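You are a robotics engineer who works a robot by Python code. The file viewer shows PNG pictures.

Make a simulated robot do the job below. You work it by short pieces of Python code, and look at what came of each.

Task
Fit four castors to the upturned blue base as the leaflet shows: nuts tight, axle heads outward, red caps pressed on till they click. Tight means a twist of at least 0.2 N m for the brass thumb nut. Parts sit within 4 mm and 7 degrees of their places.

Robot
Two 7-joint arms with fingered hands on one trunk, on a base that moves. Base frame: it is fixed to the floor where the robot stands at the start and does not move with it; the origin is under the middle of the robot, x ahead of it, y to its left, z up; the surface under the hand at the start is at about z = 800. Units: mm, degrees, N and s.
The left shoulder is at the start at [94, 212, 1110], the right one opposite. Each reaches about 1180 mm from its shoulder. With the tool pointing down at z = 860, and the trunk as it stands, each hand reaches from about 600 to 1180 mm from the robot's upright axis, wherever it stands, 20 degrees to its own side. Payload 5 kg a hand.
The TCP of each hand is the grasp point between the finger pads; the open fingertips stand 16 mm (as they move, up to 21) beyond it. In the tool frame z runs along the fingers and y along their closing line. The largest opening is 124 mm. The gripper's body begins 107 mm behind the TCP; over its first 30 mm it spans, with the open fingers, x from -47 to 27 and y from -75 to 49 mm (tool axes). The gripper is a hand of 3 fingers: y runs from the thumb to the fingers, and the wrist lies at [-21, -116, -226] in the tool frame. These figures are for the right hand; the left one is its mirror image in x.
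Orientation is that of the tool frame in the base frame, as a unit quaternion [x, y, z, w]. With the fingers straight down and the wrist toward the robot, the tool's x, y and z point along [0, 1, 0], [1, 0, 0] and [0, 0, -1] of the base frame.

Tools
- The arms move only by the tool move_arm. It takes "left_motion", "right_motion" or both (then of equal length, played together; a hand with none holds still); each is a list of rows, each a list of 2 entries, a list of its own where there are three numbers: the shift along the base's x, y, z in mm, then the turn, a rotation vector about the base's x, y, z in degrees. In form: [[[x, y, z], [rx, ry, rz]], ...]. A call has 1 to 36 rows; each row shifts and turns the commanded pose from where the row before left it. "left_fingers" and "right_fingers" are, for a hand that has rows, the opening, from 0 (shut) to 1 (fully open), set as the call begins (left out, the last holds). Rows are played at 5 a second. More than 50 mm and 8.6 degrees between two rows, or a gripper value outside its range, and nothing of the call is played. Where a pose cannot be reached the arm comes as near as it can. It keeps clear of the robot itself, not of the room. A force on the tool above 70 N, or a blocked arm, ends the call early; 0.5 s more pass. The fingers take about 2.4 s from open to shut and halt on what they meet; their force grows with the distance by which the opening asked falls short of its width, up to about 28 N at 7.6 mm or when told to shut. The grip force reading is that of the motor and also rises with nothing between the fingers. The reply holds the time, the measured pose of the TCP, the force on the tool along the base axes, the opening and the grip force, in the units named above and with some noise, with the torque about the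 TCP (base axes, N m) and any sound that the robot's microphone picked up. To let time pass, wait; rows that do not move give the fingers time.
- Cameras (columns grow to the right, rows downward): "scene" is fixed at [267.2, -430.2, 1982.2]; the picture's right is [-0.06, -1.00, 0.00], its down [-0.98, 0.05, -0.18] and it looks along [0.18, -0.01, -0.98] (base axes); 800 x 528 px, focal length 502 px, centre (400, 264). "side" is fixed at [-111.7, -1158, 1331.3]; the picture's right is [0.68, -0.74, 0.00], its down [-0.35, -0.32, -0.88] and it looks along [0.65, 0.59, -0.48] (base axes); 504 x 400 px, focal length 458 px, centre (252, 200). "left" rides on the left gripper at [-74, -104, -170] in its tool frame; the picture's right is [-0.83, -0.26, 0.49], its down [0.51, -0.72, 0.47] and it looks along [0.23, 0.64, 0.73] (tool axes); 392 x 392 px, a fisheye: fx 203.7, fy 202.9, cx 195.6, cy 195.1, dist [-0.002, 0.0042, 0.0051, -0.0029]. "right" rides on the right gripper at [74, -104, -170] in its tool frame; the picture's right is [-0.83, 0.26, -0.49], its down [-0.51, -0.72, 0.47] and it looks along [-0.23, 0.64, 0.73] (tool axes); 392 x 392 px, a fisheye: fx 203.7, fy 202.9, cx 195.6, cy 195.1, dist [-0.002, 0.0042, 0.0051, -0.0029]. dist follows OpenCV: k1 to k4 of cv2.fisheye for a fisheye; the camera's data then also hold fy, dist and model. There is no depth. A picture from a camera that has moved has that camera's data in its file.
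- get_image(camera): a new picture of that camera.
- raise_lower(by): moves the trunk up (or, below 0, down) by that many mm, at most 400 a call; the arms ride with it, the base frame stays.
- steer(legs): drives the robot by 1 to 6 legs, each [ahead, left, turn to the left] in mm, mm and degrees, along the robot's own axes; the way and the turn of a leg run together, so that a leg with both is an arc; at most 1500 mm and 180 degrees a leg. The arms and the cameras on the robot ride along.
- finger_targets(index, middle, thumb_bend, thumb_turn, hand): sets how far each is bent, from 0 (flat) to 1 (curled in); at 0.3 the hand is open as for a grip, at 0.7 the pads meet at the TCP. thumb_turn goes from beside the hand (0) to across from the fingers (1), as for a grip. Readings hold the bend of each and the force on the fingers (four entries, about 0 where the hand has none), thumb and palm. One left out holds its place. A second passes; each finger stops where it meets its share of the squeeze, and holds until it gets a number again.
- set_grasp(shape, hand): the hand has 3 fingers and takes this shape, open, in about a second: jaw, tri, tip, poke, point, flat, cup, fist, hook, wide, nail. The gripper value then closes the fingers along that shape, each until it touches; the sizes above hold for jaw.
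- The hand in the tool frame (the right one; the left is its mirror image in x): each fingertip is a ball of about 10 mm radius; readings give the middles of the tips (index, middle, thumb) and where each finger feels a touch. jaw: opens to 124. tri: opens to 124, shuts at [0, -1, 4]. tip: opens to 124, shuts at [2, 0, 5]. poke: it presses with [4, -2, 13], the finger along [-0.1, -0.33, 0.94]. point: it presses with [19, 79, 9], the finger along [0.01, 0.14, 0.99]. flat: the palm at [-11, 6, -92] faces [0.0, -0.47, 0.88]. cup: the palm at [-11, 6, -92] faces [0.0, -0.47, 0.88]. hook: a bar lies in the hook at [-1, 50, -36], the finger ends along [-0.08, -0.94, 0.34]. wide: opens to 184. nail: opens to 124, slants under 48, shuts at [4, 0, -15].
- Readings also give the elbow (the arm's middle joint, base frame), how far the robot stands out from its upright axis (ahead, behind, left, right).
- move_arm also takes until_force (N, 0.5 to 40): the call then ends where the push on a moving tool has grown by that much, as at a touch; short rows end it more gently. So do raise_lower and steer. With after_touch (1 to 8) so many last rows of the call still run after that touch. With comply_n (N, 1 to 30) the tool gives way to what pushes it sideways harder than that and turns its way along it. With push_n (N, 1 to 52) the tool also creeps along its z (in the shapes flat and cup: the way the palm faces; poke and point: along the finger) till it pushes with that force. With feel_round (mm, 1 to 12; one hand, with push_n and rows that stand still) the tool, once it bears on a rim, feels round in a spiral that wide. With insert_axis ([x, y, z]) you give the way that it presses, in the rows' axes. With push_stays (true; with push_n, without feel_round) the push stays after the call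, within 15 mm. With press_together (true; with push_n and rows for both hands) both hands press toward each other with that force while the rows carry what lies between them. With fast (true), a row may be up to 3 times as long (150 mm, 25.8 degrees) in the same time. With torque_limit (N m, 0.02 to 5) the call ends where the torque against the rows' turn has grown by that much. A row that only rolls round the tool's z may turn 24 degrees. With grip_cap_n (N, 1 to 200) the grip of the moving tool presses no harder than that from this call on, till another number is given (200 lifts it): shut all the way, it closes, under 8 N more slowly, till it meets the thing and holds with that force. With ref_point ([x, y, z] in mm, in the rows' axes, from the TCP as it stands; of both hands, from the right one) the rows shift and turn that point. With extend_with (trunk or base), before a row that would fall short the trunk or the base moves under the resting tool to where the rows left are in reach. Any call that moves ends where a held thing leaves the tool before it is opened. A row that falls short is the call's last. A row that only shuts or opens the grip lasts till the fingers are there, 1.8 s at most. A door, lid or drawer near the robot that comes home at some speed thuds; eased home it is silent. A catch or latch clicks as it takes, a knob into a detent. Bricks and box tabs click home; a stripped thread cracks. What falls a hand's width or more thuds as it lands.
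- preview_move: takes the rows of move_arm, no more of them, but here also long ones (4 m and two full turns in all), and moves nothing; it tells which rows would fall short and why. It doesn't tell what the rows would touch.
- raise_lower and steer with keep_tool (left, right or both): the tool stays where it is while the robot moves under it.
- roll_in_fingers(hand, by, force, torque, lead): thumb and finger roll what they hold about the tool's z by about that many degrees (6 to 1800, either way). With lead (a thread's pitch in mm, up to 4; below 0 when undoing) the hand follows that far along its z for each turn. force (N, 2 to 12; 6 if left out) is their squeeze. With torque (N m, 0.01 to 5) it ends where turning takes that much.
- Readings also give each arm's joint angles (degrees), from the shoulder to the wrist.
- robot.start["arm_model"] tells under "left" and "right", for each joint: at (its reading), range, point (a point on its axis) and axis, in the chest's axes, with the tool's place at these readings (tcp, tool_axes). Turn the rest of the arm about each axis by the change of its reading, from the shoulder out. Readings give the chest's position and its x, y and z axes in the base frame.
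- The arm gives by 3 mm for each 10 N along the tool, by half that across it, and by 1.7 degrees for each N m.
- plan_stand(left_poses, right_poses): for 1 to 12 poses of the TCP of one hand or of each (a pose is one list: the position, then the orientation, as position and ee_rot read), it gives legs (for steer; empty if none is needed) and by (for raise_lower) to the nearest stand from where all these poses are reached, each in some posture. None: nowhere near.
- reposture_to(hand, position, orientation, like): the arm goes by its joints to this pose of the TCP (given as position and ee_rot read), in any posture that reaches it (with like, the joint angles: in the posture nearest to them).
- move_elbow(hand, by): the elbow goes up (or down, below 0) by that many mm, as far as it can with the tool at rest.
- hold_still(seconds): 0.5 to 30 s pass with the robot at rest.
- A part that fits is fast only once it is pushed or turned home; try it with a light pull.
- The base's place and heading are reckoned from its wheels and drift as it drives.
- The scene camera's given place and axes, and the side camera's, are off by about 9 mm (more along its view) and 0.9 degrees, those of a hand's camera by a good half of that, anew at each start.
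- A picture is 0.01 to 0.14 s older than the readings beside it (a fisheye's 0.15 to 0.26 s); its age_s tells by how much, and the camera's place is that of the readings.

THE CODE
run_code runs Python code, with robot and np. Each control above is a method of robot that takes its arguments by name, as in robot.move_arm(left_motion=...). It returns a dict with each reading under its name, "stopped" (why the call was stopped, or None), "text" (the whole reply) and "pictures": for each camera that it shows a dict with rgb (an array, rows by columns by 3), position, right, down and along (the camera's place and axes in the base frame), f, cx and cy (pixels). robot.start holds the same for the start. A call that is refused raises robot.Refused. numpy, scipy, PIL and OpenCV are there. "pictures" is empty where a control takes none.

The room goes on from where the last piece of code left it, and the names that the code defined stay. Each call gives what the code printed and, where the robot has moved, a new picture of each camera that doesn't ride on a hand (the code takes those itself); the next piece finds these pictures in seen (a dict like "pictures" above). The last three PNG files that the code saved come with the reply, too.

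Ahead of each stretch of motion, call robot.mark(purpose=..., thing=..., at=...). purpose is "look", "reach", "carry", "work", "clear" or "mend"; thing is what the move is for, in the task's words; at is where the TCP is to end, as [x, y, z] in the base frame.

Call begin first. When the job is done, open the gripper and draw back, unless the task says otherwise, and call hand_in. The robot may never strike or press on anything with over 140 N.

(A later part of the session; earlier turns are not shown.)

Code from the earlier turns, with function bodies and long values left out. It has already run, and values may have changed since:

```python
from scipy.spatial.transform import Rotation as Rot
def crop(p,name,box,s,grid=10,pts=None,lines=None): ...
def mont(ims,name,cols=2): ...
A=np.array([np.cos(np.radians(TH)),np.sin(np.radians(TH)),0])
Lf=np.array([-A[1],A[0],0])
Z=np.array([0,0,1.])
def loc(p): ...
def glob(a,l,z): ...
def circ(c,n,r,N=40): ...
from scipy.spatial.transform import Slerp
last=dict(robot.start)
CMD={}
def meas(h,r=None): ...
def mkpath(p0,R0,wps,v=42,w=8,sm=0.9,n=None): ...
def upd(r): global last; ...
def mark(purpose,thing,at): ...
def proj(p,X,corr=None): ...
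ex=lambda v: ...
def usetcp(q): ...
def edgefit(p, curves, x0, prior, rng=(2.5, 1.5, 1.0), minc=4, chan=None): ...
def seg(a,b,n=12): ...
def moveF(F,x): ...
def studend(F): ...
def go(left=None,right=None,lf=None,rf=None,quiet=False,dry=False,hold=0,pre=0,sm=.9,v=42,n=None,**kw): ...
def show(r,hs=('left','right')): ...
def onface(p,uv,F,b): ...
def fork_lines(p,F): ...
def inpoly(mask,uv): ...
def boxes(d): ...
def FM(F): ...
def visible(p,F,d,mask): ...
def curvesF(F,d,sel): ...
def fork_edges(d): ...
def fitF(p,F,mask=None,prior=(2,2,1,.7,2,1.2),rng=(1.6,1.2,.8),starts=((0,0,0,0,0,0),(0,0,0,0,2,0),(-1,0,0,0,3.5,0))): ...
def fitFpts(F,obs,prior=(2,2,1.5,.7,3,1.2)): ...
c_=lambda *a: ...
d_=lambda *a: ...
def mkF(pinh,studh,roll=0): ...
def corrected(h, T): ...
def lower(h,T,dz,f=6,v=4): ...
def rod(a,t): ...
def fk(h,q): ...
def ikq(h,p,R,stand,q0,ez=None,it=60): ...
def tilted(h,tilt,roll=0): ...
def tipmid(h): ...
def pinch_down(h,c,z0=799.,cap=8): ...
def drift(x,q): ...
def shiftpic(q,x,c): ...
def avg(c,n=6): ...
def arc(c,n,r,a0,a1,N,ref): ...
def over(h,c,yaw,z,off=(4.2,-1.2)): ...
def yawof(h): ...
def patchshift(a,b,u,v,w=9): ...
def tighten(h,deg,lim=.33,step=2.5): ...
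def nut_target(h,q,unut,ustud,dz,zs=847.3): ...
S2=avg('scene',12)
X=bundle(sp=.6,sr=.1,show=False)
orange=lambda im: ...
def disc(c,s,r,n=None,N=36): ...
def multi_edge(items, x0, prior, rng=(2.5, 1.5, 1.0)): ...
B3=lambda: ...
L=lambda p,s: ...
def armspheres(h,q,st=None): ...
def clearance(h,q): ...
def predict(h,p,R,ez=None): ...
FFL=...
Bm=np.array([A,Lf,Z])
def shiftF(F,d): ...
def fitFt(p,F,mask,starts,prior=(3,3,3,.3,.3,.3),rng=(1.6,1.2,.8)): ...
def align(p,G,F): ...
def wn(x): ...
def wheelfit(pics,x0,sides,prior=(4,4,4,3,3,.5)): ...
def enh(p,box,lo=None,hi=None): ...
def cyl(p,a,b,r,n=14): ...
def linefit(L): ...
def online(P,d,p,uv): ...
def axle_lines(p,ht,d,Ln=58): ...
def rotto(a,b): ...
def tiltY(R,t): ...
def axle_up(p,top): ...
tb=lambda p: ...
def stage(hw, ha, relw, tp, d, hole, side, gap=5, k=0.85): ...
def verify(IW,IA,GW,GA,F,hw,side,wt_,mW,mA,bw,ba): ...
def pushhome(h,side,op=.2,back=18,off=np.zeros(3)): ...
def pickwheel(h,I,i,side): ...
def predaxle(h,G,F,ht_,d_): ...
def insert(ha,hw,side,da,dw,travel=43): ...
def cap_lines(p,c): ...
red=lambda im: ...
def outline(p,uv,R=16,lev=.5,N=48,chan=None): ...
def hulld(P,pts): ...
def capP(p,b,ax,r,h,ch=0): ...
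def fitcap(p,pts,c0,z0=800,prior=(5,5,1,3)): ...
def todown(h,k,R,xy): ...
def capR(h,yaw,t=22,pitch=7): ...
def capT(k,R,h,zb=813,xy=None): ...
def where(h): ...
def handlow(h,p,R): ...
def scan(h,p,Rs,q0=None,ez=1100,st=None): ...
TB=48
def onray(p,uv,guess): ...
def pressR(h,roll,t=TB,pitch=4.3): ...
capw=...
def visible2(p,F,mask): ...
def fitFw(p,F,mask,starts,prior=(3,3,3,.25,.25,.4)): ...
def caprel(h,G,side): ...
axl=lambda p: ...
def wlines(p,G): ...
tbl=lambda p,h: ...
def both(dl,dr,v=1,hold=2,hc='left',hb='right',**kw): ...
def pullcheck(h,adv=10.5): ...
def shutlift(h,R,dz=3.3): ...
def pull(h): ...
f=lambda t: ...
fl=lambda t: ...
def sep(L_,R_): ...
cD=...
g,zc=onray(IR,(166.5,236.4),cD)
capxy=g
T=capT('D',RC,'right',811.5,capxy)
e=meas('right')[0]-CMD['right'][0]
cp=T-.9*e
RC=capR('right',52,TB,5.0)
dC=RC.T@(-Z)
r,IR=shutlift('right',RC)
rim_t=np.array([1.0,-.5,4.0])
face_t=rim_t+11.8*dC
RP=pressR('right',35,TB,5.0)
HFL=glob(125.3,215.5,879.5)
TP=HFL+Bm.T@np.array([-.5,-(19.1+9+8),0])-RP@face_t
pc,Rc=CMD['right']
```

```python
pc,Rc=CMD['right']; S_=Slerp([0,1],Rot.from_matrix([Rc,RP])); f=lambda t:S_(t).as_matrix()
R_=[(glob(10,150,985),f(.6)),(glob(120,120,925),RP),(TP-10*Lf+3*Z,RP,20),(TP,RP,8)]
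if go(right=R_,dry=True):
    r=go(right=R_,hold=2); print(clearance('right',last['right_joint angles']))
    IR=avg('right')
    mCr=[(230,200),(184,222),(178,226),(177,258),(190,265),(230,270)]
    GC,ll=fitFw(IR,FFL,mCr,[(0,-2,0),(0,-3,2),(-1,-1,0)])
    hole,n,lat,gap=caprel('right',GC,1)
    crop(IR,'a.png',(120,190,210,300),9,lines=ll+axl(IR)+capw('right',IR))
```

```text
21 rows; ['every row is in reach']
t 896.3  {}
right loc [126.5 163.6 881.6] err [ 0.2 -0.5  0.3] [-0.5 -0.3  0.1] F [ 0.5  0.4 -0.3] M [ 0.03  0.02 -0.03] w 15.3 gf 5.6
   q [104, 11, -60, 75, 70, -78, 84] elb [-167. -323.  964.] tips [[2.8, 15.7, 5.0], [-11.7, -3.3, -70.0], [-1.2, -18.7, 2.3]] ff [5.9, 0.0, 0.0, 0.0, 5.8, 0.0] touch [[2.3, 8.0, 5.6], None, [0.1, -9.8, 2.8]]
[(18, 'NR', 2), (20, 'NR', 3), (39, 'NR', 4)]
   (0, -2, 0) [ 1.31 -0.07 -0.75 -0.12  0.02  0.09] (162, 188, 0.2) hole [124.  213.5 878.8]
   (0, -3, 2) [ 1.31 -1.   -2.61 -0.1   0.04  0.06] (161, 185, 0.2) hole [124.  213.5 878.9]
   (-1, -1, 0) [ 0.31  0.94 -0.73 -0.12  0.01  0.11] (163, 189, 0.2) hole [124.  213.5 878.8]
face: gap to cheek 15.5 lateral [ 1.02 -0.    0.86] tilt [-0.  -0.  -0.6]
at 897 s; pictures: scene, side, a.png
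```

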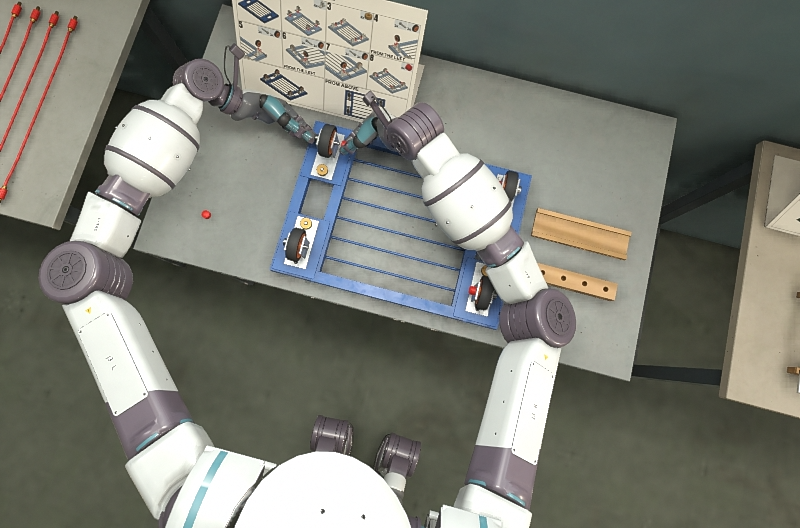

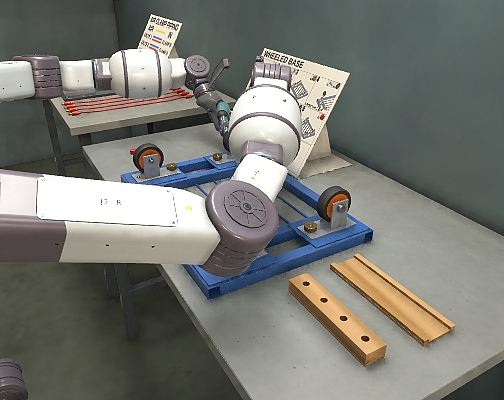

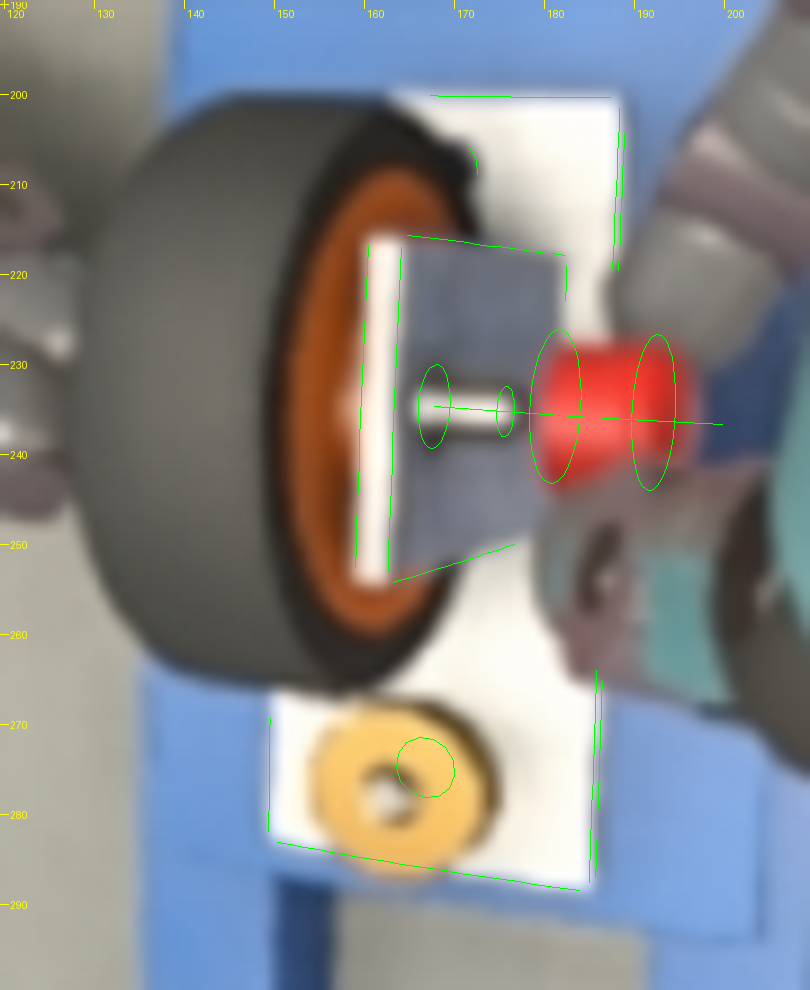

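```python
SS=avg('scene')
for uv in [(520,180),(282,268),(490,200),(322,170),(306,224),(535,215)]: print(uv,patchshift(S2,SS,*uv))
r=upd(robot.move_elbow(hand='right',by=130)); show(r,('right',)); print(clearance('right',last['right_joint angles']))
IR=avg('right'); GC,ll=fitFw(IR,GC,mCr,[(0,0,0),(0,0,1.5)]); hole,n,lat,gap=caprel('right',GC,1)
crop(IR,'a.png',(150,210,205,260),16,lines=axl(IR))
```

```text
(520, 180) (array([0., 0.]), np.float64(8.018913269042969))
(282, 268) (array([0., 0.]), np.float64(3.828842928016769))
(490, 200) (array([0., 0.]), np.float64(56.744354248046875))
(322, 170) (array([0.15, 0.22]), np.float64(24.493597515104682))
(306, 224) (array([0.09, 0.  ]), np.float64(6.705593754497187))
(535, 215) (array([-0.19, -0.13]), np.float64(12.178810090174935))
t 906.4  {}
right loc [127.7 163.2 881.4] err [ 1.4 -1.   0.1] [-0.3 -0.3 -0.2] F [ 0.1 -0.3 -0.5] M [-0.01  0.01  0.02] w 13.6 gf 6.7
   q [122, 16, -90, 75, 92, -58, 87] elb [-147. -357. 1089.] tips [[3.1, 15.0, 5.7], [-11.7, -3.3, -70.0], [-0.9, -18.4, 3.1]] ff [8.8, 0.0, 0.0, 0.0, 8.8, 0.1] touch [[1.6, 8.3, 4.8], None, [0.1, -9.8, 3.9]]
[(112, 'NR', 5), (117, 'FR', 6), (122, 'NR', 6)]
   (0, 0, 0) [-1.61  0.3   0.42 -0.25  0.13 -0.25] (158, 184, 0.2) hole [125.6 213.1 879.3]
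   (0, 0, 1.5) [-1.61  0.31 -1.05 -0.26  0.13 -0.25] (160, 186, 0.2) hole [125.6 213.1 879.3]
face: gap to cheek 15.6 lateral [ 0.85 -0.01  0.43] tilt [ 0.   0.  -0.6]
at 907 s; pictures: scene, side, a.png
```

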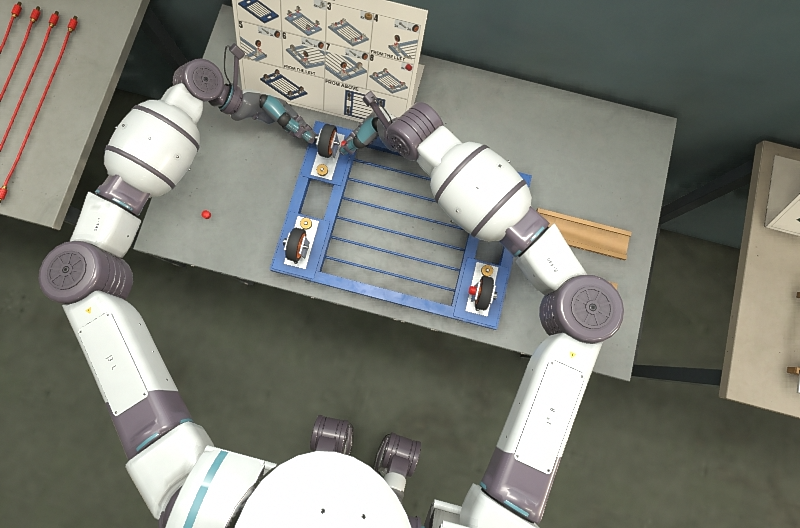

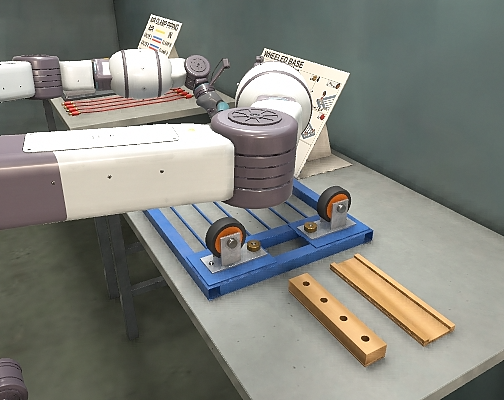

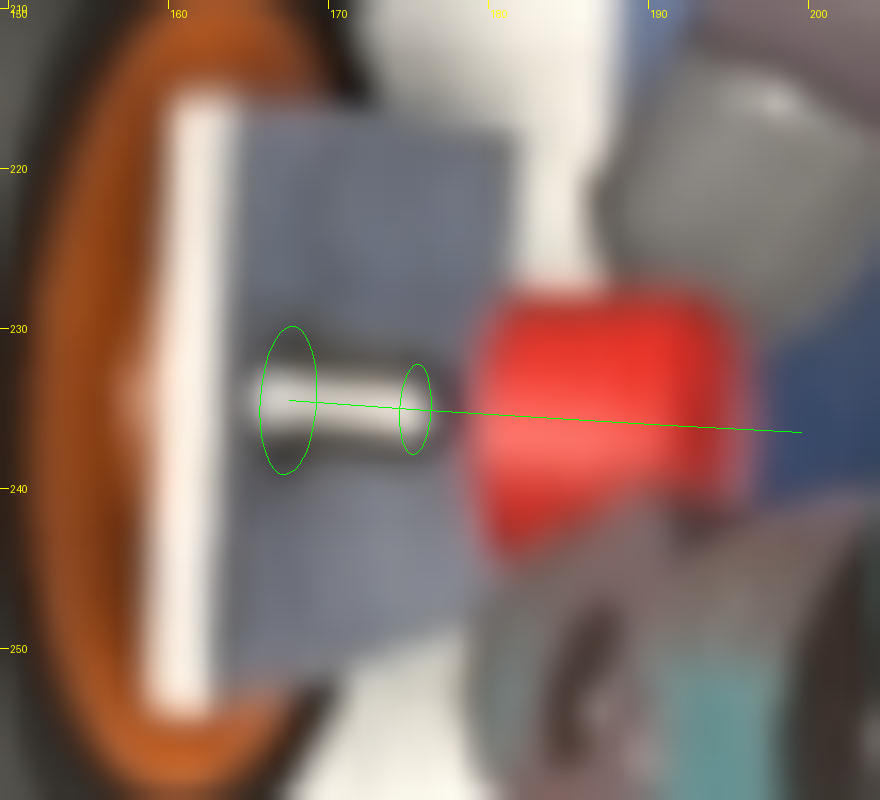

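```python
import inspect
IR=avg('right')
hole,n,lat,gap=caprel('right',GC,1)
show(last)
b=(145,195,225,275)
mont([crop(IR,None,b,10),crop(IR,None,b,10,lines=axl(IR)+capw('right',IR))],'a.png')
print(Bm@n, loc(hole))
```

```text
face: gap to cheek 15.6 lateral [ 0.85 -0.01  0.43] tilt [ 0.   0.  -0.6]
t 906.4  {}
left loc [125.9 254.9 879. ] err [-0.1  0.2  0. ] [-0.1 -0.  -0. ] F [-0.2  1.4 -0.3] M [-0.    0.01  0.  ] w 0.0 gf 19.7
   q [110, 53, -78, 65, 129, -78, 61] elb [-312.  525. 1042.] tips [[-4.0, 4.3, 5.0], [13.5, -4.2, -57.3], [0.6, -11.1, 4.9]]
right loc [127.7 163.2 881.4] err [ 1.4 -1.   0.1] [-0.3 -0.3 -0.2] F [ 0.1 -0.3 -0.5] M [-0.01  0.01  0.02] w 13.6 gf 6.7
   q [122, 16, -90, 75, 92, -58, 87] elb [-147. -357. 1089.] tips [[3.1, 15.0, 5.7], [-11.7, -3.3, -70.0], [-0.9, -18.4, 3.1]] ff [8.8, 0.0, 0.0, 0.0, 8.8, 0.1] touch [[1.6, 8.3, 4.8], None, [0.1, -9.8, 3.9]]
[-0.   -1.   -0.01] [125.51 194.01 879.22]
at 911 s; pictures: a.png
```

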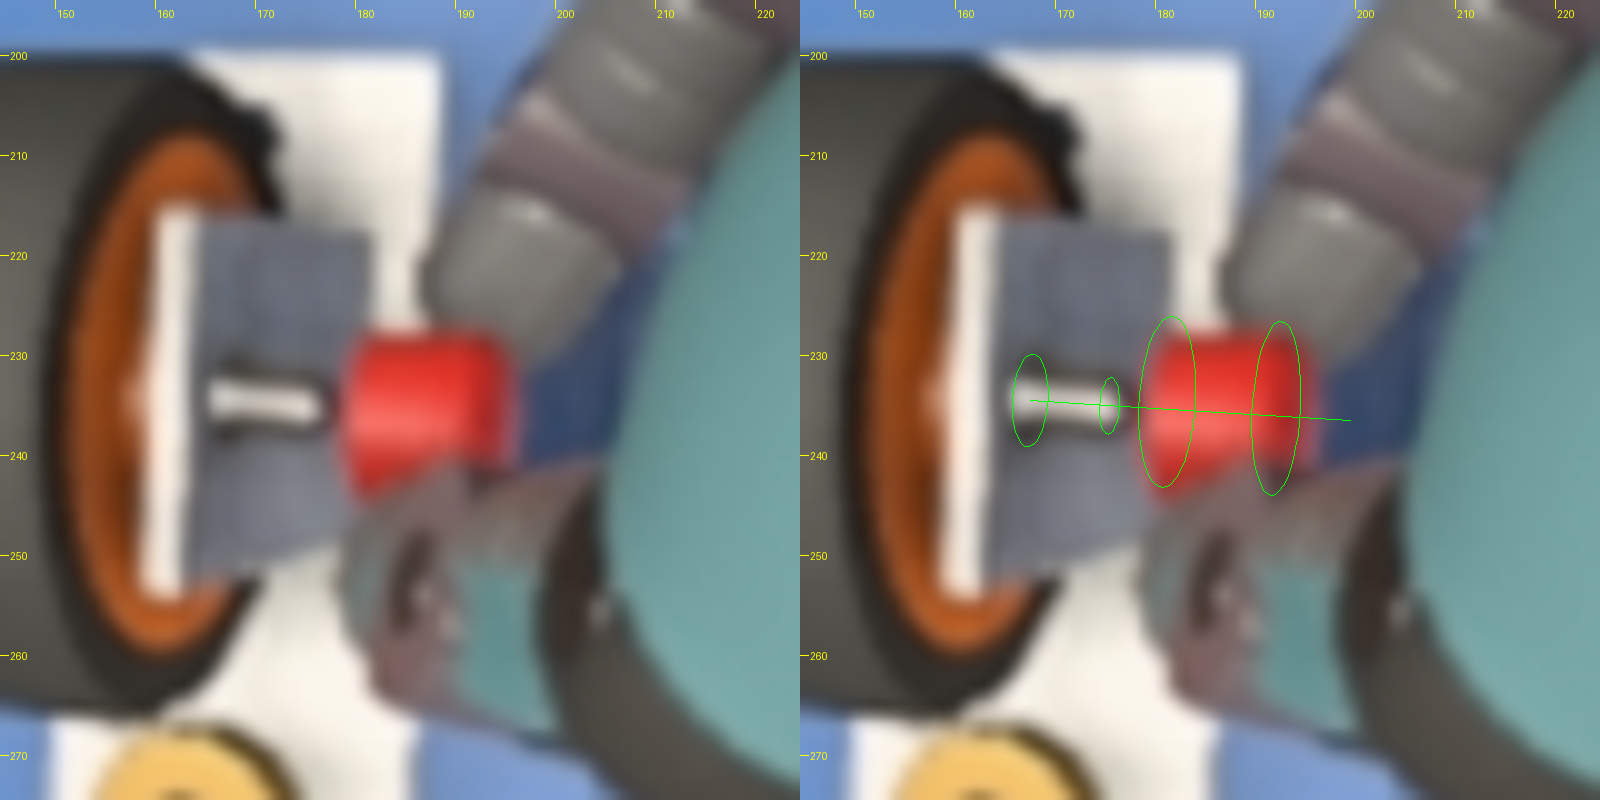

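```python
pc,Rc=CMD['right']; corr=.5*A-1.8*Z
mark('work','red cap onto the far left axle',pc+corr-16*n)
r=go(right=[(pc+corr-3*n,Rc,2),(pc+corr-20*n,Rc,2)],sm=0,until_force=3.5)
print(r.get('heard')); show(r,('left',))
IR=avg('right'); caprel('right',GC,1)
mont([crop(IR,None,b,10),crop(IR,None,b,10,lines=axl(IR)+capw('right',IR))],'a.png')
```

```text
t 914.1 STOP stopped in row 11 (right hand): the force on the tool changed by as much as was asked; the commanded pose now lies on the row's line, as far along as  {'heard': 'snap'}
right loc [128.1 180.5 881.3] err [0. 0. 0.] [0. 0. 0.] F [-0.4 -1.1 -0.2] M [-0.01 -0.   -0.01] w 15.3 gf 11.1
   q [122, 14, -90, 74, 92, -58, 88] elb [-143. -338. 1092.] tips [[3.1, 15.0, 5.7], [-11.7, -3.3, -70.0], [-1.4, -19.1, 2.5]] ff [10.5, 0.1, 0.1, 0.1, 10.8, 0.0] touch [[2.0, 7.9, 5.1], None, [0.1, -10.9, 4.5]]
snap
t 914.1 STOP stopped in row 11 (right hand): the force on the tool changed by as much as was asked; the commanded pose now lies on the row's line, as far along as  {'heard': 'snap'}
left loc [125.8 255.9 878.5] err [-0.2  1.2 -0.5] [-0.1 -0.  -0. ] F [-0.2  0.7 -0.2] M [ 0.02 -0.02  0.03] w 0.0 gf 20.3
   q [110, 53, -78, 65, 129, -78, 61] elb [-310.  524. 1041.] tips [[-4.0, 4.3, 5.0], [13.5, -4.2, -57.3], [0.6, -11.1, 4.9]]
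face: gap to cheek -1.8 lateral [ 1.16 -0.01  0.22] tilt [ 0.   0.  -0.6]
at 915 s; pictures: scene, side, a.png
```

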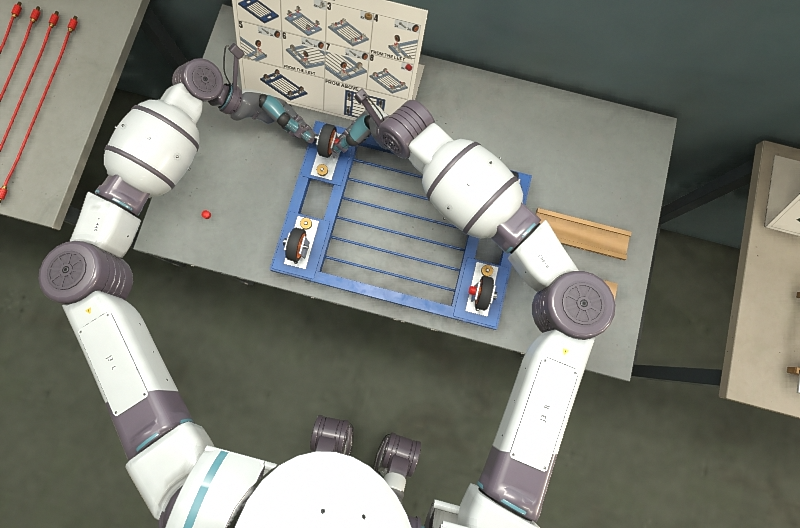

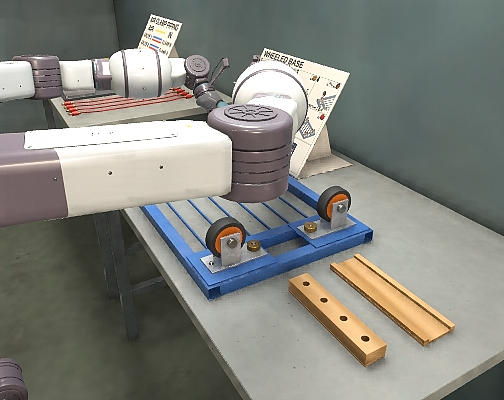

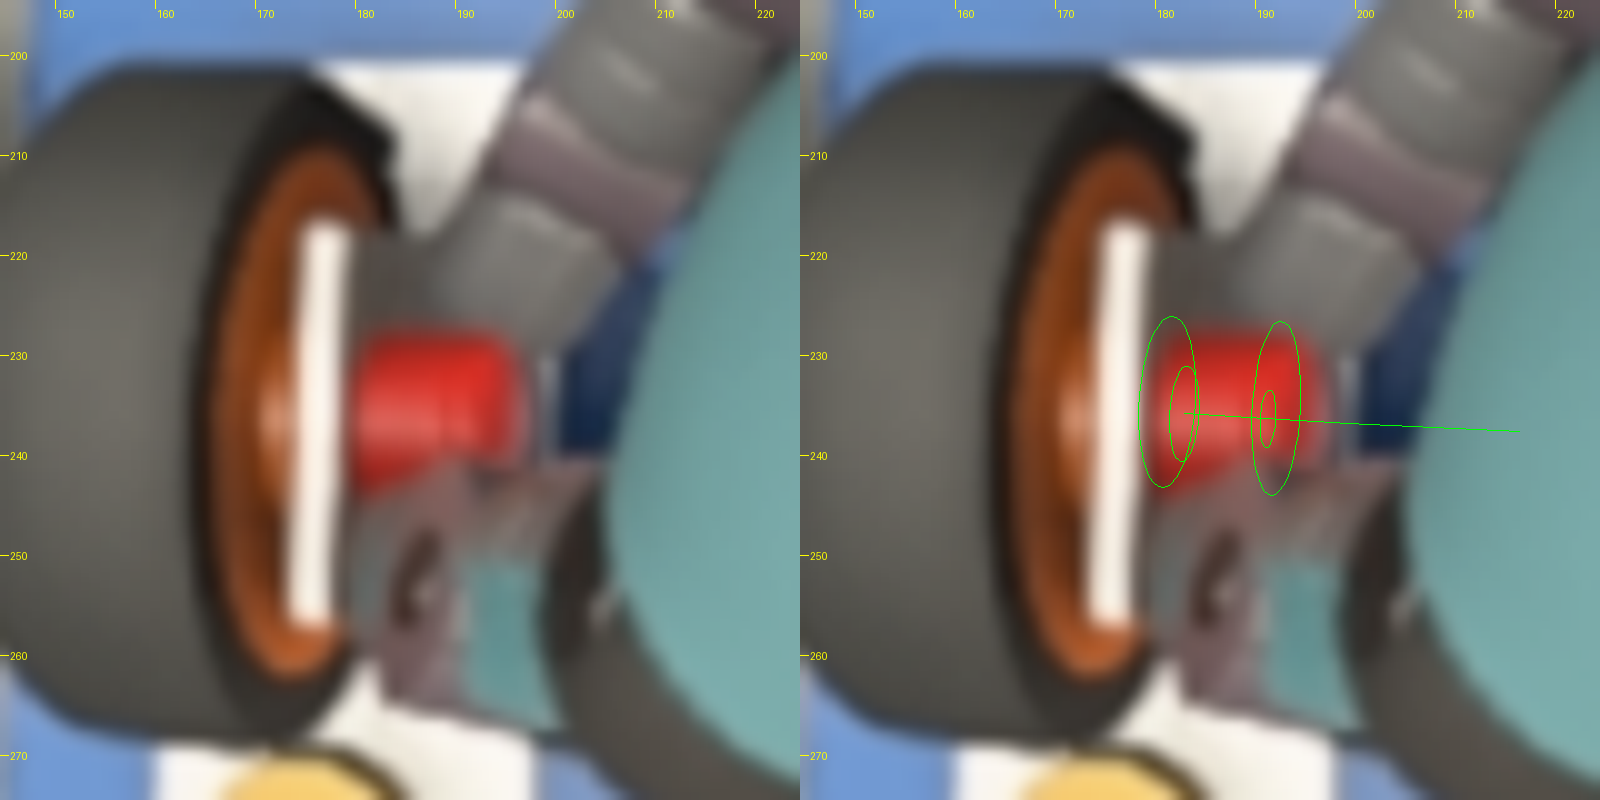

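```python
mark('work','light pull on the far left red cap',CMD['right'][0]+2*n)
r=pull('right')
```

```text
t 916.9 STOP stopped in row 6 (right hand): the force on the tool changed by as much as was asked; the commanded pose now lies on the row's line, as far along as t {}
right loc [127.4 178.2 880.8] err [0. 0. 0.] [0. 0. 0.] F [1.1 2.  1.1] M [0.01 0.01 0.  ] w 12.3 gf 8.8
   q [122, 14, -90, 74, 92, -58, 88] elb [-146. -343. 1095.] tips [[3.1, 15.0, 5.7], [-11.7, -3.3, -70.0], [-0.9, -19.4, 3.9]] ff [7.2, 0.0, 0.0, 0.1, 7.5, 0.1] touch [[2.0, 8.4, 4.9], None, [0.4, -11.2, 4.5]]
drawn back 2.3395290756761637
at 917 s; pictures: scene, side, a.png
```

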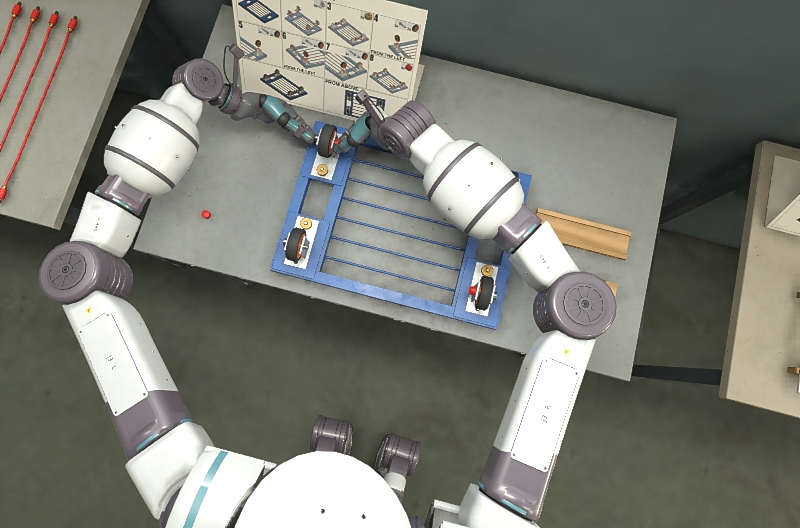

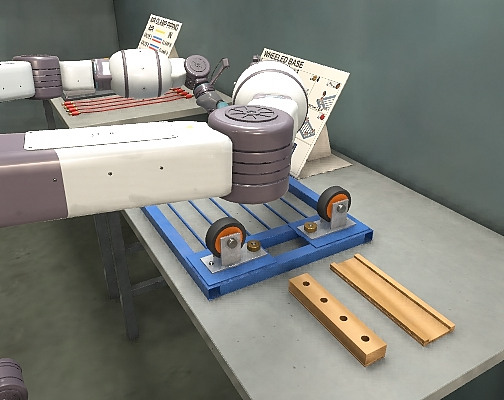

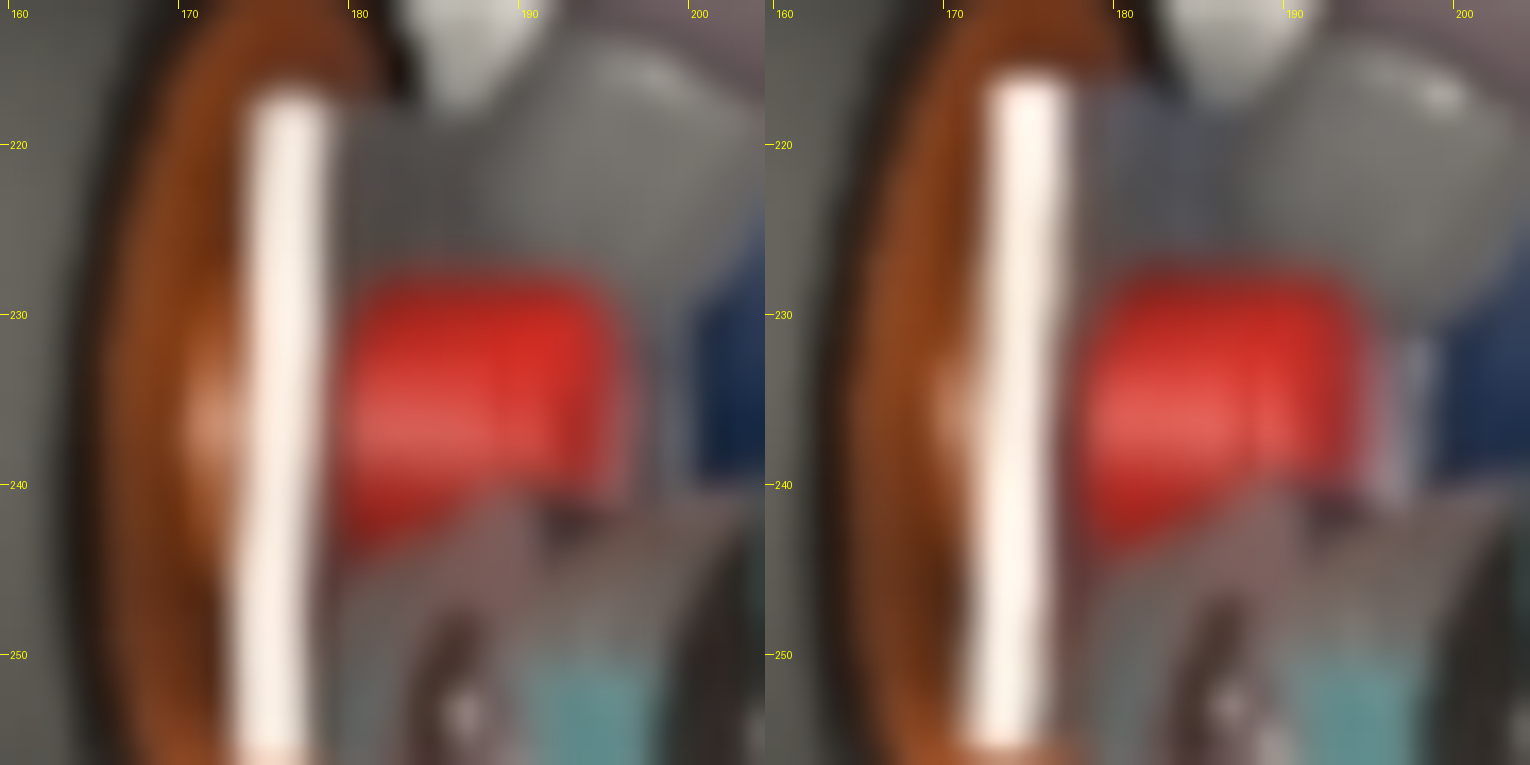

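```python
RC=capR('right',90,TB,5.3); pT=capT('B',RC,'right',811.5); print(loc(pT), loc(X['capB']), {k:loc(v).round() for k,v in X.items() if k.startswith('cap')})
print([ (loc(c).round().tolist(),r) for c,r in armspheres('left',last['left_joint angles'])])
for nm,v in dict(wrist=[-21,-116,-226],cam=[74,-104,-170],body=[0,-60,-110],kn=[0,30,-80]).items(): print(nm,loc(pT+RC@np.array(v)).round(), loc(CMD['right'][0]+CMD['right'][1]@np.array(v)).round())
print(predict('right',pT+22*Z,RC))
print(np.degrees(Rot.from_matrix(RC@CMD['right'][1].T).magnitude()))
```

```text
[-102.86  458.15  814.88] [-100.98  457.46  806.83] {'capA': array([  8., 538., 807.]), 'capB': array([-101.,  457.,  807.]), 'capC': array([-157.,  552.,  807.]), 'capD': array([-84., 310., 807.])}
[([-464.0, 345.0, 1078.0], 55), ([-388.0, 435.0, 1060.0], 55), ([-311.0, 526.0, 1042.0], 72), ([-223.0, 515.0, 1036.0], 52), ([-157.0, 507.0, 1031.0], 52), ([-91.0, 499.0, 1027.0], 72), ([-47.0, 494.0, 1024.0], 78), ([-4.0, 489.0, 1021.0], 70), ([62.0, 481.0, 1016.0], 48), ([128.0, 473.0, 1012.0], 52)]
wrist [-257.  327.  970.] [ 107.   23. 1082.]
cam [-279.  349.  864.] [ 138.  130. 1087.]
body [-185.  392.  883.] [119. 111. 986.]
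kn [-162.  483.  871.] [182. 122. 916.]
(0, [121.0, -15.0, -101.0, 91.0, 23.0, -58.0, 27.0], [-166.0, -99.0, 1074.0], [(48, 'NL', 6), (50, 'NL', 7), (73, 'NL', 5)])
141.6294855254473
at 917 s; pictures: none, as the robot has not moved
```

```python
for yaw in (60,70,80,90):
    R_=capR('right',yaw,TB,5.3); p_=capT('B',R_,'right',811.5)
    for ez in (1074,990):
        print(yaw,ez,predict('right',p_,R_,ez=ez),'wrist',loc(p_+R_@np.array([-21,-116,-226])).round(),'cam',loc(p_+R_@np.array([74,-104,-170])).round(), round(np.degrees(Rot.from_matrix(R_@CMD['right'][1].T).magnitude())))
print(robot.start['arm_model']['right'][1] if isinstance(robot.start['arm_model']['right'],list) else {k:(v if k!='joints' else [j['range'] for j in v]) for k,v in robot.start['arm_model']['right'].items()})
```

```text
60 1074 (64, [114.0, -23.0, -100.0, 77.0, 19.0, -85.0, 38.0], [-200.0, -38.0, 1026.0], [(23, 'NL', 6), (30, 'NL', 5), (34, 'NL', 7)]) wrist [-301.  423.  970.] cam [-309.  453.  864.] 123
60 990 (51, [106.0, -23.0, -94.0, 77.0, 11.0, -87.0, 31.0], [-215.0, -38.0, 973.0], [(19, 'NL', 6), (21, 'NL', 5), (34, 'NL', 7)]) wrist [-301.  423.  970.] cam [-309.  453.  864.] 123
70 1074 (1, [116.0, -23.0, -102.0, 83.0, 21.0, -77.0, 36.0], [-196.0, -38.0, 1045.0], [(45, 'NL', 6), (51, 'NL', 5), (57, 'NL', 7)]) wrist [-292.  388.  970.] cam [-305.  416.  864.] 129
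70 990 (0, [107.0, -22.0, -95.0, 83.0, 12.0, -79.0, 27.0], [-208.0, -47.0, 980.0], [(34, 'NL', 5), (34, 'NL', 6), (49, 'NL', 7)]) wrist [-292.  388.  970.] cam [-305.  416.  864.] 129
80 1074 (0, [117.0, -19.0, -102.0, 87.0, 20.0, -68.0, 32.0], [-181.0, -69.0, 1049.0], [(36, 'NL', 6), (45, 'NL', 7), (50, 'NL', 5)]) wrist [-277.  356.  970.] cam [-295.  382.  864.] 135
80 990 (0, [108.0, -18.0, -95.0, 87.0, 14.0, -71.0, 22.0], [-193.0, -78.0, 981.0], [(21, 'NL', 6), (33, 'NL', 5), (36, 'NL', 7)]) wrist [-277.  356.  970.] cam [-295.  382.  864.] 135
90 1074 (0, [118.0, -15.0, -102.0, 90.0, 21.0, -58.0, 27.0], [-169.0, -99.0, 1052.0], [(31, 'NL', 6), (33, 'NL', 7), (57, 'NL', 5)]) wrist [-257.  327.  970.] cam [-279.  349.  864.] 142
90 990 (0, [108.0, -14.0, -94.0, 90.0, 17.0, -61.0, 16.0], [-180.0, -109.0, 983.0], [(15, 'NL', 6), (21, 'NL', 7), (32, 'NR', 2)]) wrist [-257.  327.  970.] cam [-279.  349.  864.] 142
{'at': [25.54, 73.3, 60.55, 128.28, 88.8, -107.11, 24.54], 'range': [[-66.0, 170.0], [-23.0, 147.0], [-147.0, 147.0], [2.0, 144.0], [-164.0, 164.0], [-115.0, 115.0], [-172.0, 172.0]], 'point': [[20.0, -128.0, 0.0], [20.0, -211.7, 0.0], [37.8, -349.2, -37.2], [82.3, -678.9, -89.4], [86.1, -655.4, 54.4], [82.9, -536.3, 330.0], [135.2, -536.3, 313.0]], 'axis': [[0.0, -1.0, 0.0], [-0.9023, 0.0, -0.4312], [0.1239, -0.9578, -0.2594], [-0.9887, -0.1413, 0.0495], [-0.0108, 0.3968, 0.9178], [0.1287, -0.9097, 0.3948], [0.9509, 0.0002, -0.3095]], 'slides': [False, False, False, False, False, False, False], 'tcp': [307.0, -514.9, 211.6], 'tool_axes': [[-0.0002, 1.0, 0.0], [0.8194, 0.0001, 0.5732], [0.5732, 0.0001, -0.8194]]}
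at 917 s; pictures: none, as the robot has not moved
```

```python
RC=capR('right',84,TB,5.2); pT=capT('B',RC,'right',811.5)
pc,Rc=CMD['right']; SL=Slerp([0,1],Rot.from_matrix([Rc,RC])); Ri=lambda f:SL(f).as_matrix()
W1=[(pc+22*n,Rc,10)]
W2=[(glob(95,135,945),Ri(.1)),(glob(-10,230,990),Ri(.6)),(glob(-98,385,940),RC),(pT+22*Z,RC,28)]
KH=np.array([[0,0,0],[0,30,-80],[0,-60,-110],[-21,-116,-226],[74,-104,-170]],float)
def pathcheck(h,W,start=None,ez=None,other=True,step=1):
    st=(np.array(last['chest position']),np.array(last['chest axes']).T); q=last[h+'_joint angles']; o_='left' if h=='right' else 'right'
    Po,Ro=CMD[o_]; So=armspheres(o_,last[o_+'_joint angles'])+[(Po+Ro@(k*([-1,1,1] if o_=='left' else 1)),r_) for k,r_ in zip(KH,(15,30,45,52,30))]
    for p,R in mkpath(*(start or CMD[h]),W)[::step]:
        o=ikq(h,p,R,st,q,ez=ez or last[h+'_elbow'][2]); q=o[2]
        Sh=armspheres(h,q)+[(p+R@(k*([-1,1,1] if h=='left' else 1)),r_) for k,r_ in zip(KH,(15,30,45,52,30))]
        d=min(np.linalg.norm(a-b_)-ra-rb for a,ra in Sh for b_,rb in So)
        print(loc(p).round().astype(int).tolist(),round(o[0]),np.round(q).astype(int).tolist(),'ez',round(o[3][3][2]),clearance(h,q)[0],'arm-arm',round(d),'low',handlow(h,p,R))
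pathcheck('right',W1+W2,step=2)
print(go(right=W1+W2,dry=True))
```

```text
[127, 176, 881] 0 [122, 15, -90, 74, 93, -58, 88] ez 1095 (114, 'NR', 5) arm-arm 49 low (84, 'mid')
[124, 157, 886] 0 [122, 17, -89, 77, 92, -59, 87] ez 1095 (115, 'NR', 5) arm-arm 68 low (90, 'mid')
[95, 140, 940] 0 [122, 19, -81, 84, 83, -68, 82] ez 1095 (139, 'NR', 5) arm-arm 103 low (149, 'mid')
[70, 158, 956] 0 [121, 17, -78, 89, 75, -72, 75] ez 1095 (144, 'NR', 2) arm-arm 106 low (171, 'mid')
[46, 180, 966] 0 [121, 15, -77, 93, 67, -74, 68] ez 1095 (133, 'NR', 2) arm-arm 110 low (187, 'mid')
[21, 202, 977] 0 [121, 12, -76, 97, 60, -77, 60] ez 1095 (123, 'NR', 2) arm-arm 122 low (202, 'mid')
[-3, 224, 986] 0 [121, 9, -76, 100, 53, -79, 51] ez 1095 (115, 'NR', 2) arm-arm 131 low (215, 'mid')
[-28, 261, 980] 0 [122, 5, -79, 102, 46, -78, 43] ez 1095 (107, 'NR', 2) arm-arm 102 low (209, 'mid')
[-53, 306, 965] 0 [122, 0, -83, 103, 39, -76, 36] ez 1096 (107, 'NR', 2) arm-arm 52 low (195, 'mid')
[-79, 351, 951] 0 [122, -4, -87, 103, 33, -73, 28] ez 1097 (108, 'NR', 2) arm-arm 18 low (178, 'mid')
[-98, 392, 929] 0 [122, -9, -92, 101, 28, -70, 23] ez 1093 (108, 'NR', 2) arm-arm 5 low (153, 'cam')
[-101, 425, 884] 0 [122, -13, -97, 95, 25, -67, 26] ez 1084 (83, 'NL', 6) arm-arm 15 low (108, 'cam')
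[-102, 454, 843] 0 [120, -17, -101, 90, 23, -65, 30] ez 1074 (54, 'NL', 6) arm-arm 43 low (67, 'cam')
26 rows; ['every row is in reach']
True
at 921 s; pictures: scene, side
```

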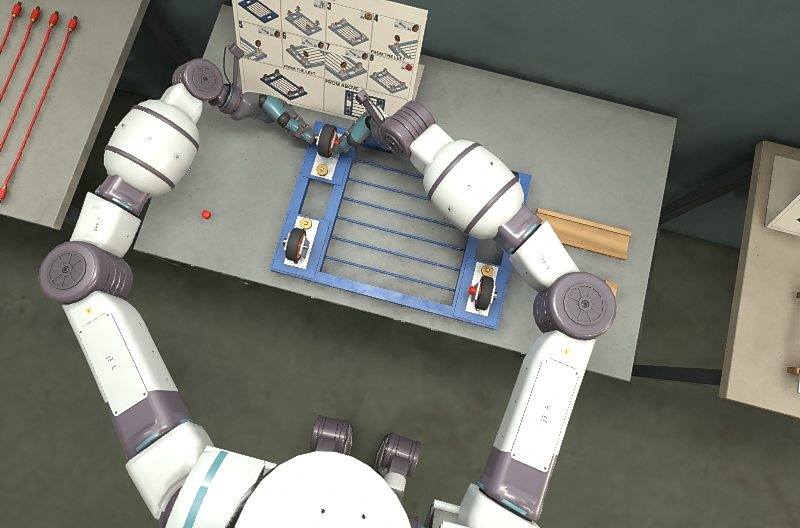

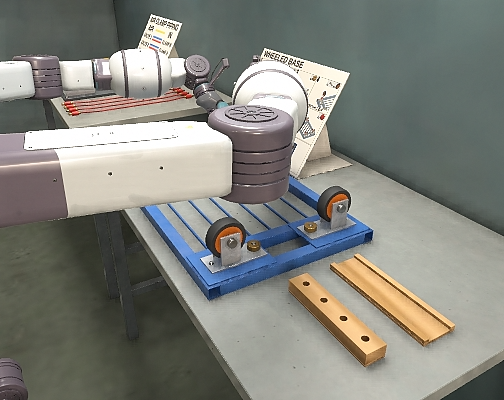

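```python
def pathcheck2(L_,R_,step=2):
    st=(np.array(last['chest position']),np.array(last['chest axes']).T); q={h:last[h+'_joint angles'] for h in('left','right')}
    N=max(len(mkpath(*CMD['left'],L_)),len(mkpath(*CMD['right'],R_))); P={'left':mkpath(*CMD['left'],L_,n=N),'right':mkpath(*CMD['right'],R_,n=N)}
    for i in list(range(0,N,step))+[N-1]:
        S_={}; s=''
        for h in P:
            p,R=P[h][i]; o=ikq(h,p,R,st,q[h],ez=last[h+'_elbow'][2]); q[h]=o[2]
            S_[h]=armspheres(h,q[h])+[(p+R@(k*([-1,1,1] if h=='left' else 1)),r_) for k,r_ in zip(KH,(15,30,45,52,30))]
            s+=f"{h[0]} {loc(p).round().astype(int).tolist()} e{round(o[0])} {np.round(q[h]).astype(int).tolist()} {clearance(h,q[h])[0]} | "
        print(s,'arm-arm',round(min(np.linalg.norm(a-b_)-ra-rb for a,ra in S_['left'] for b_,rb in S_['right'])))
pl,Rl=CMD['left']
L2=[(pl+25*Lf+4*Z,Rl,14),(glob(85,450,930),Rl,16),(glob(84,451,930),Rl,.15)]
pathcheck2(L2,W1+W2)
print(go(left=L2,right=W1+W2,dry=True))
```

```text
l [126, 258, 880] e0 [110, 53, -77, 65, 129, -78, 61] (131, 'table', 6) | r [127, 176, 881] e0 [122, 15, -90, 74, 93, -58, 88] (114, 'NR', 5) |  arm-arm 52
l [125, 281, 884] e0 [110, 53, -76, 63, 128, -81, 59] (134, 'table', 6) | r [124, 157, 886] e0 [122, 17, -89, 77, 92, -59, 87] (115, 'NR', 5) |  arm-arm 94
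l [119, 309, 891] e0 [109, 55, -74, 62, 128, -84, 58] (139, 'table', 6) | r [95, 140, 940] e0 [122, 19, -81, 84, 83, -68, 82] (139, 'NR', 5) |  arm-arm 148
l [112, 338, 899] e0 [108, 55, -71, 60, 127, -87, 57] (143, 'table', 6) | r [70, 158, 956] e0 [121, 17, -78, 89, 75, -72, 75] (144, 'NR', 2) |  arm-arm 163
l [105, 366, 907] e0 [108, 56, -69, 58, 126, -90, 56] (148, 'table', 6) | r [46, 180, 966] e0 [121, 15, -77, 93, 67, -74, 68] (133, 'NR', 2) |  arm-arm 174
l [98, 394, 915] e0 [109, 57, -69, 55, 126, -92, 54] (155, 'table', 6) | r [21, 202, 977] e0 [121, 12, -76, 97, 60, -77, 60] (123, 'NR', 2) |  arm-arm 186
l [92, 422, 922] e0 [110, 58, -70, 53, 127, -95, 52] (162, 'table', 6) | r [-3, 224, 986] e0 [121, 9, -76, 100, 53, -79, 51] (115, 'NR', 2) |  arm-arm 199
l [86, 447, 929] e0 [111, 58, -71, 50, 127, -97, 49] (170, 'table', 6) | r [-28, 261, 980] e0 [122, 5, -79, 102, 46, -78, 43] (107, 'NR', 2) |  arm-arm 193
l [85, 450, 930] e0 [111, 58, -71, 49, 127, -97, 49] (171, 'table', 6) | r [-53, 306, 965] e0 [122, 0, -83, 103, 39, -76, 36] (107, 'NR', 2) |  arm-arm 173
l [85, 450, 930] e0 [111, 58, -71, 49, 127, -97, 49] (171, 'table', 6) | r [-79, 351, 951] e0 [122, -4, -87, 103, 33, -73, 28] (108, 'NR', 2) |  arm-arm 129
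l [84, 451, 930] e0 [111, 58, -71, 49, 127, -97, 49] (171, 'table', 6) | r [-98, 392, 929] e0 [122, -9, -92, 101, 28, -70, 23] (108, 'NR', 2) |  arm-arm 102
l [84, 451, 930] e0 [111, 58, -71, 49, 127, -97, 49] (171, 'table', 6) | r [-101, 425, 884] e0 [122, -13, -97, 95, 25, -67, 26] (83, 'NL', 6) |  arm-arm 97
l [84, 451, 930] e0 [111, 58, -71, 49, 127, -97, 49] (171, 'table', 6) | r [-102, 454, 843] e0 [120, -17, -101, 90, 23, -65, 30] (54, 'NL', 6) |  arm-arm 91
l [84, 451, 930] e0 [111, 58, -71, 49, 127, -97, 49] (171, 'table', 6) | r [-103, 458, 837] e0 [120, -17, -101, 89, 23, -64, 30] (50, 'NL', 6) |  arm-arm 91
26 rows; ['every row is in reach']
True
at 925 s; pictures: scene, side
```

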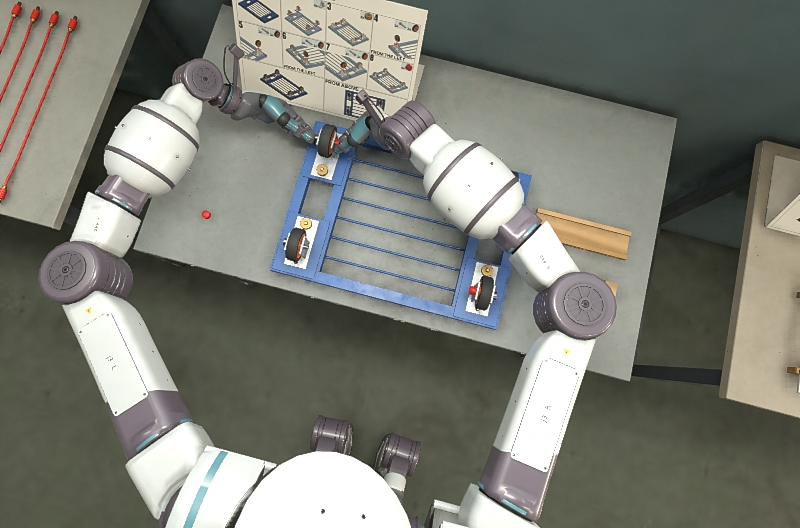

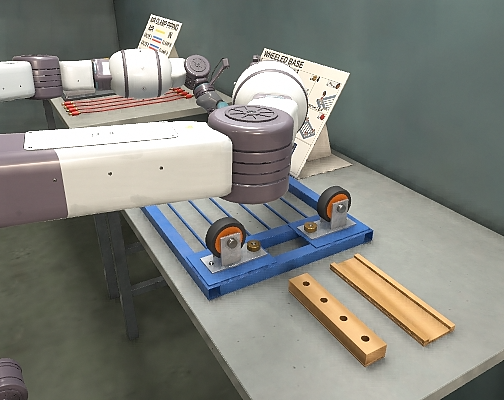

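```python
mark('clear','far left red cap',pc+22*n)
r=go(right=W1,left=[(pl+22*Lf+3*Z,Rl,10)],rf=.2,pre=2,sm=0,quiet=True)
I1=avg('right')
mark('reach','last red cap',pT+22*Z)
r=go(right=W2[:3],left=[(glob(85,450,930),Rl,25)],rf=.24)
print(clearance('right',last['right_joint angles']))
I2=avg('right')
mont([crop(I1,None,(135,190,225,280),9),crop(I2,None,(130,190,250,310),7)],'a.png')
```

```text
t 932.3  {}
left loc [ 86.5 450.3 930.1] err [1.5 0.3 0.1] [-0.1 -0.1 -0.1] F [-0.5 -0.1 -0.7] M [ 0.01 -0.01  0.01] w 0.0 gf 20.1
   q [114, 58, -77, 49, 130, -96, 48] elb [-340.  552. 1075.] tips [[-4.0, 4.3, 5.0], [13.5, -4.2, -57.3], [0.6, -11.1, 4.9]]
right loc [-97.1 383.8 942.7] err [ 0.9 -1.2  2.7] [-0.3 -0.  -0.5] F [ 0.1 -0.1 -0.5] M [ 0.01 -0.03  0.03] w 28.5 gf 0.1
   q [131, -9, -97, 102, 32, -67, 30] elb [-149. -151. 1163.] tips [[1.2, 24.5, 5.0], [-12.8, -4.6, -55.6], [0.1, -25.6, 2.4]]
[(146, 'NL', 7), (153, 'NL', 6), (158, 'NL', 9)]
at 933 s; pictures: scene, side, a.png
```

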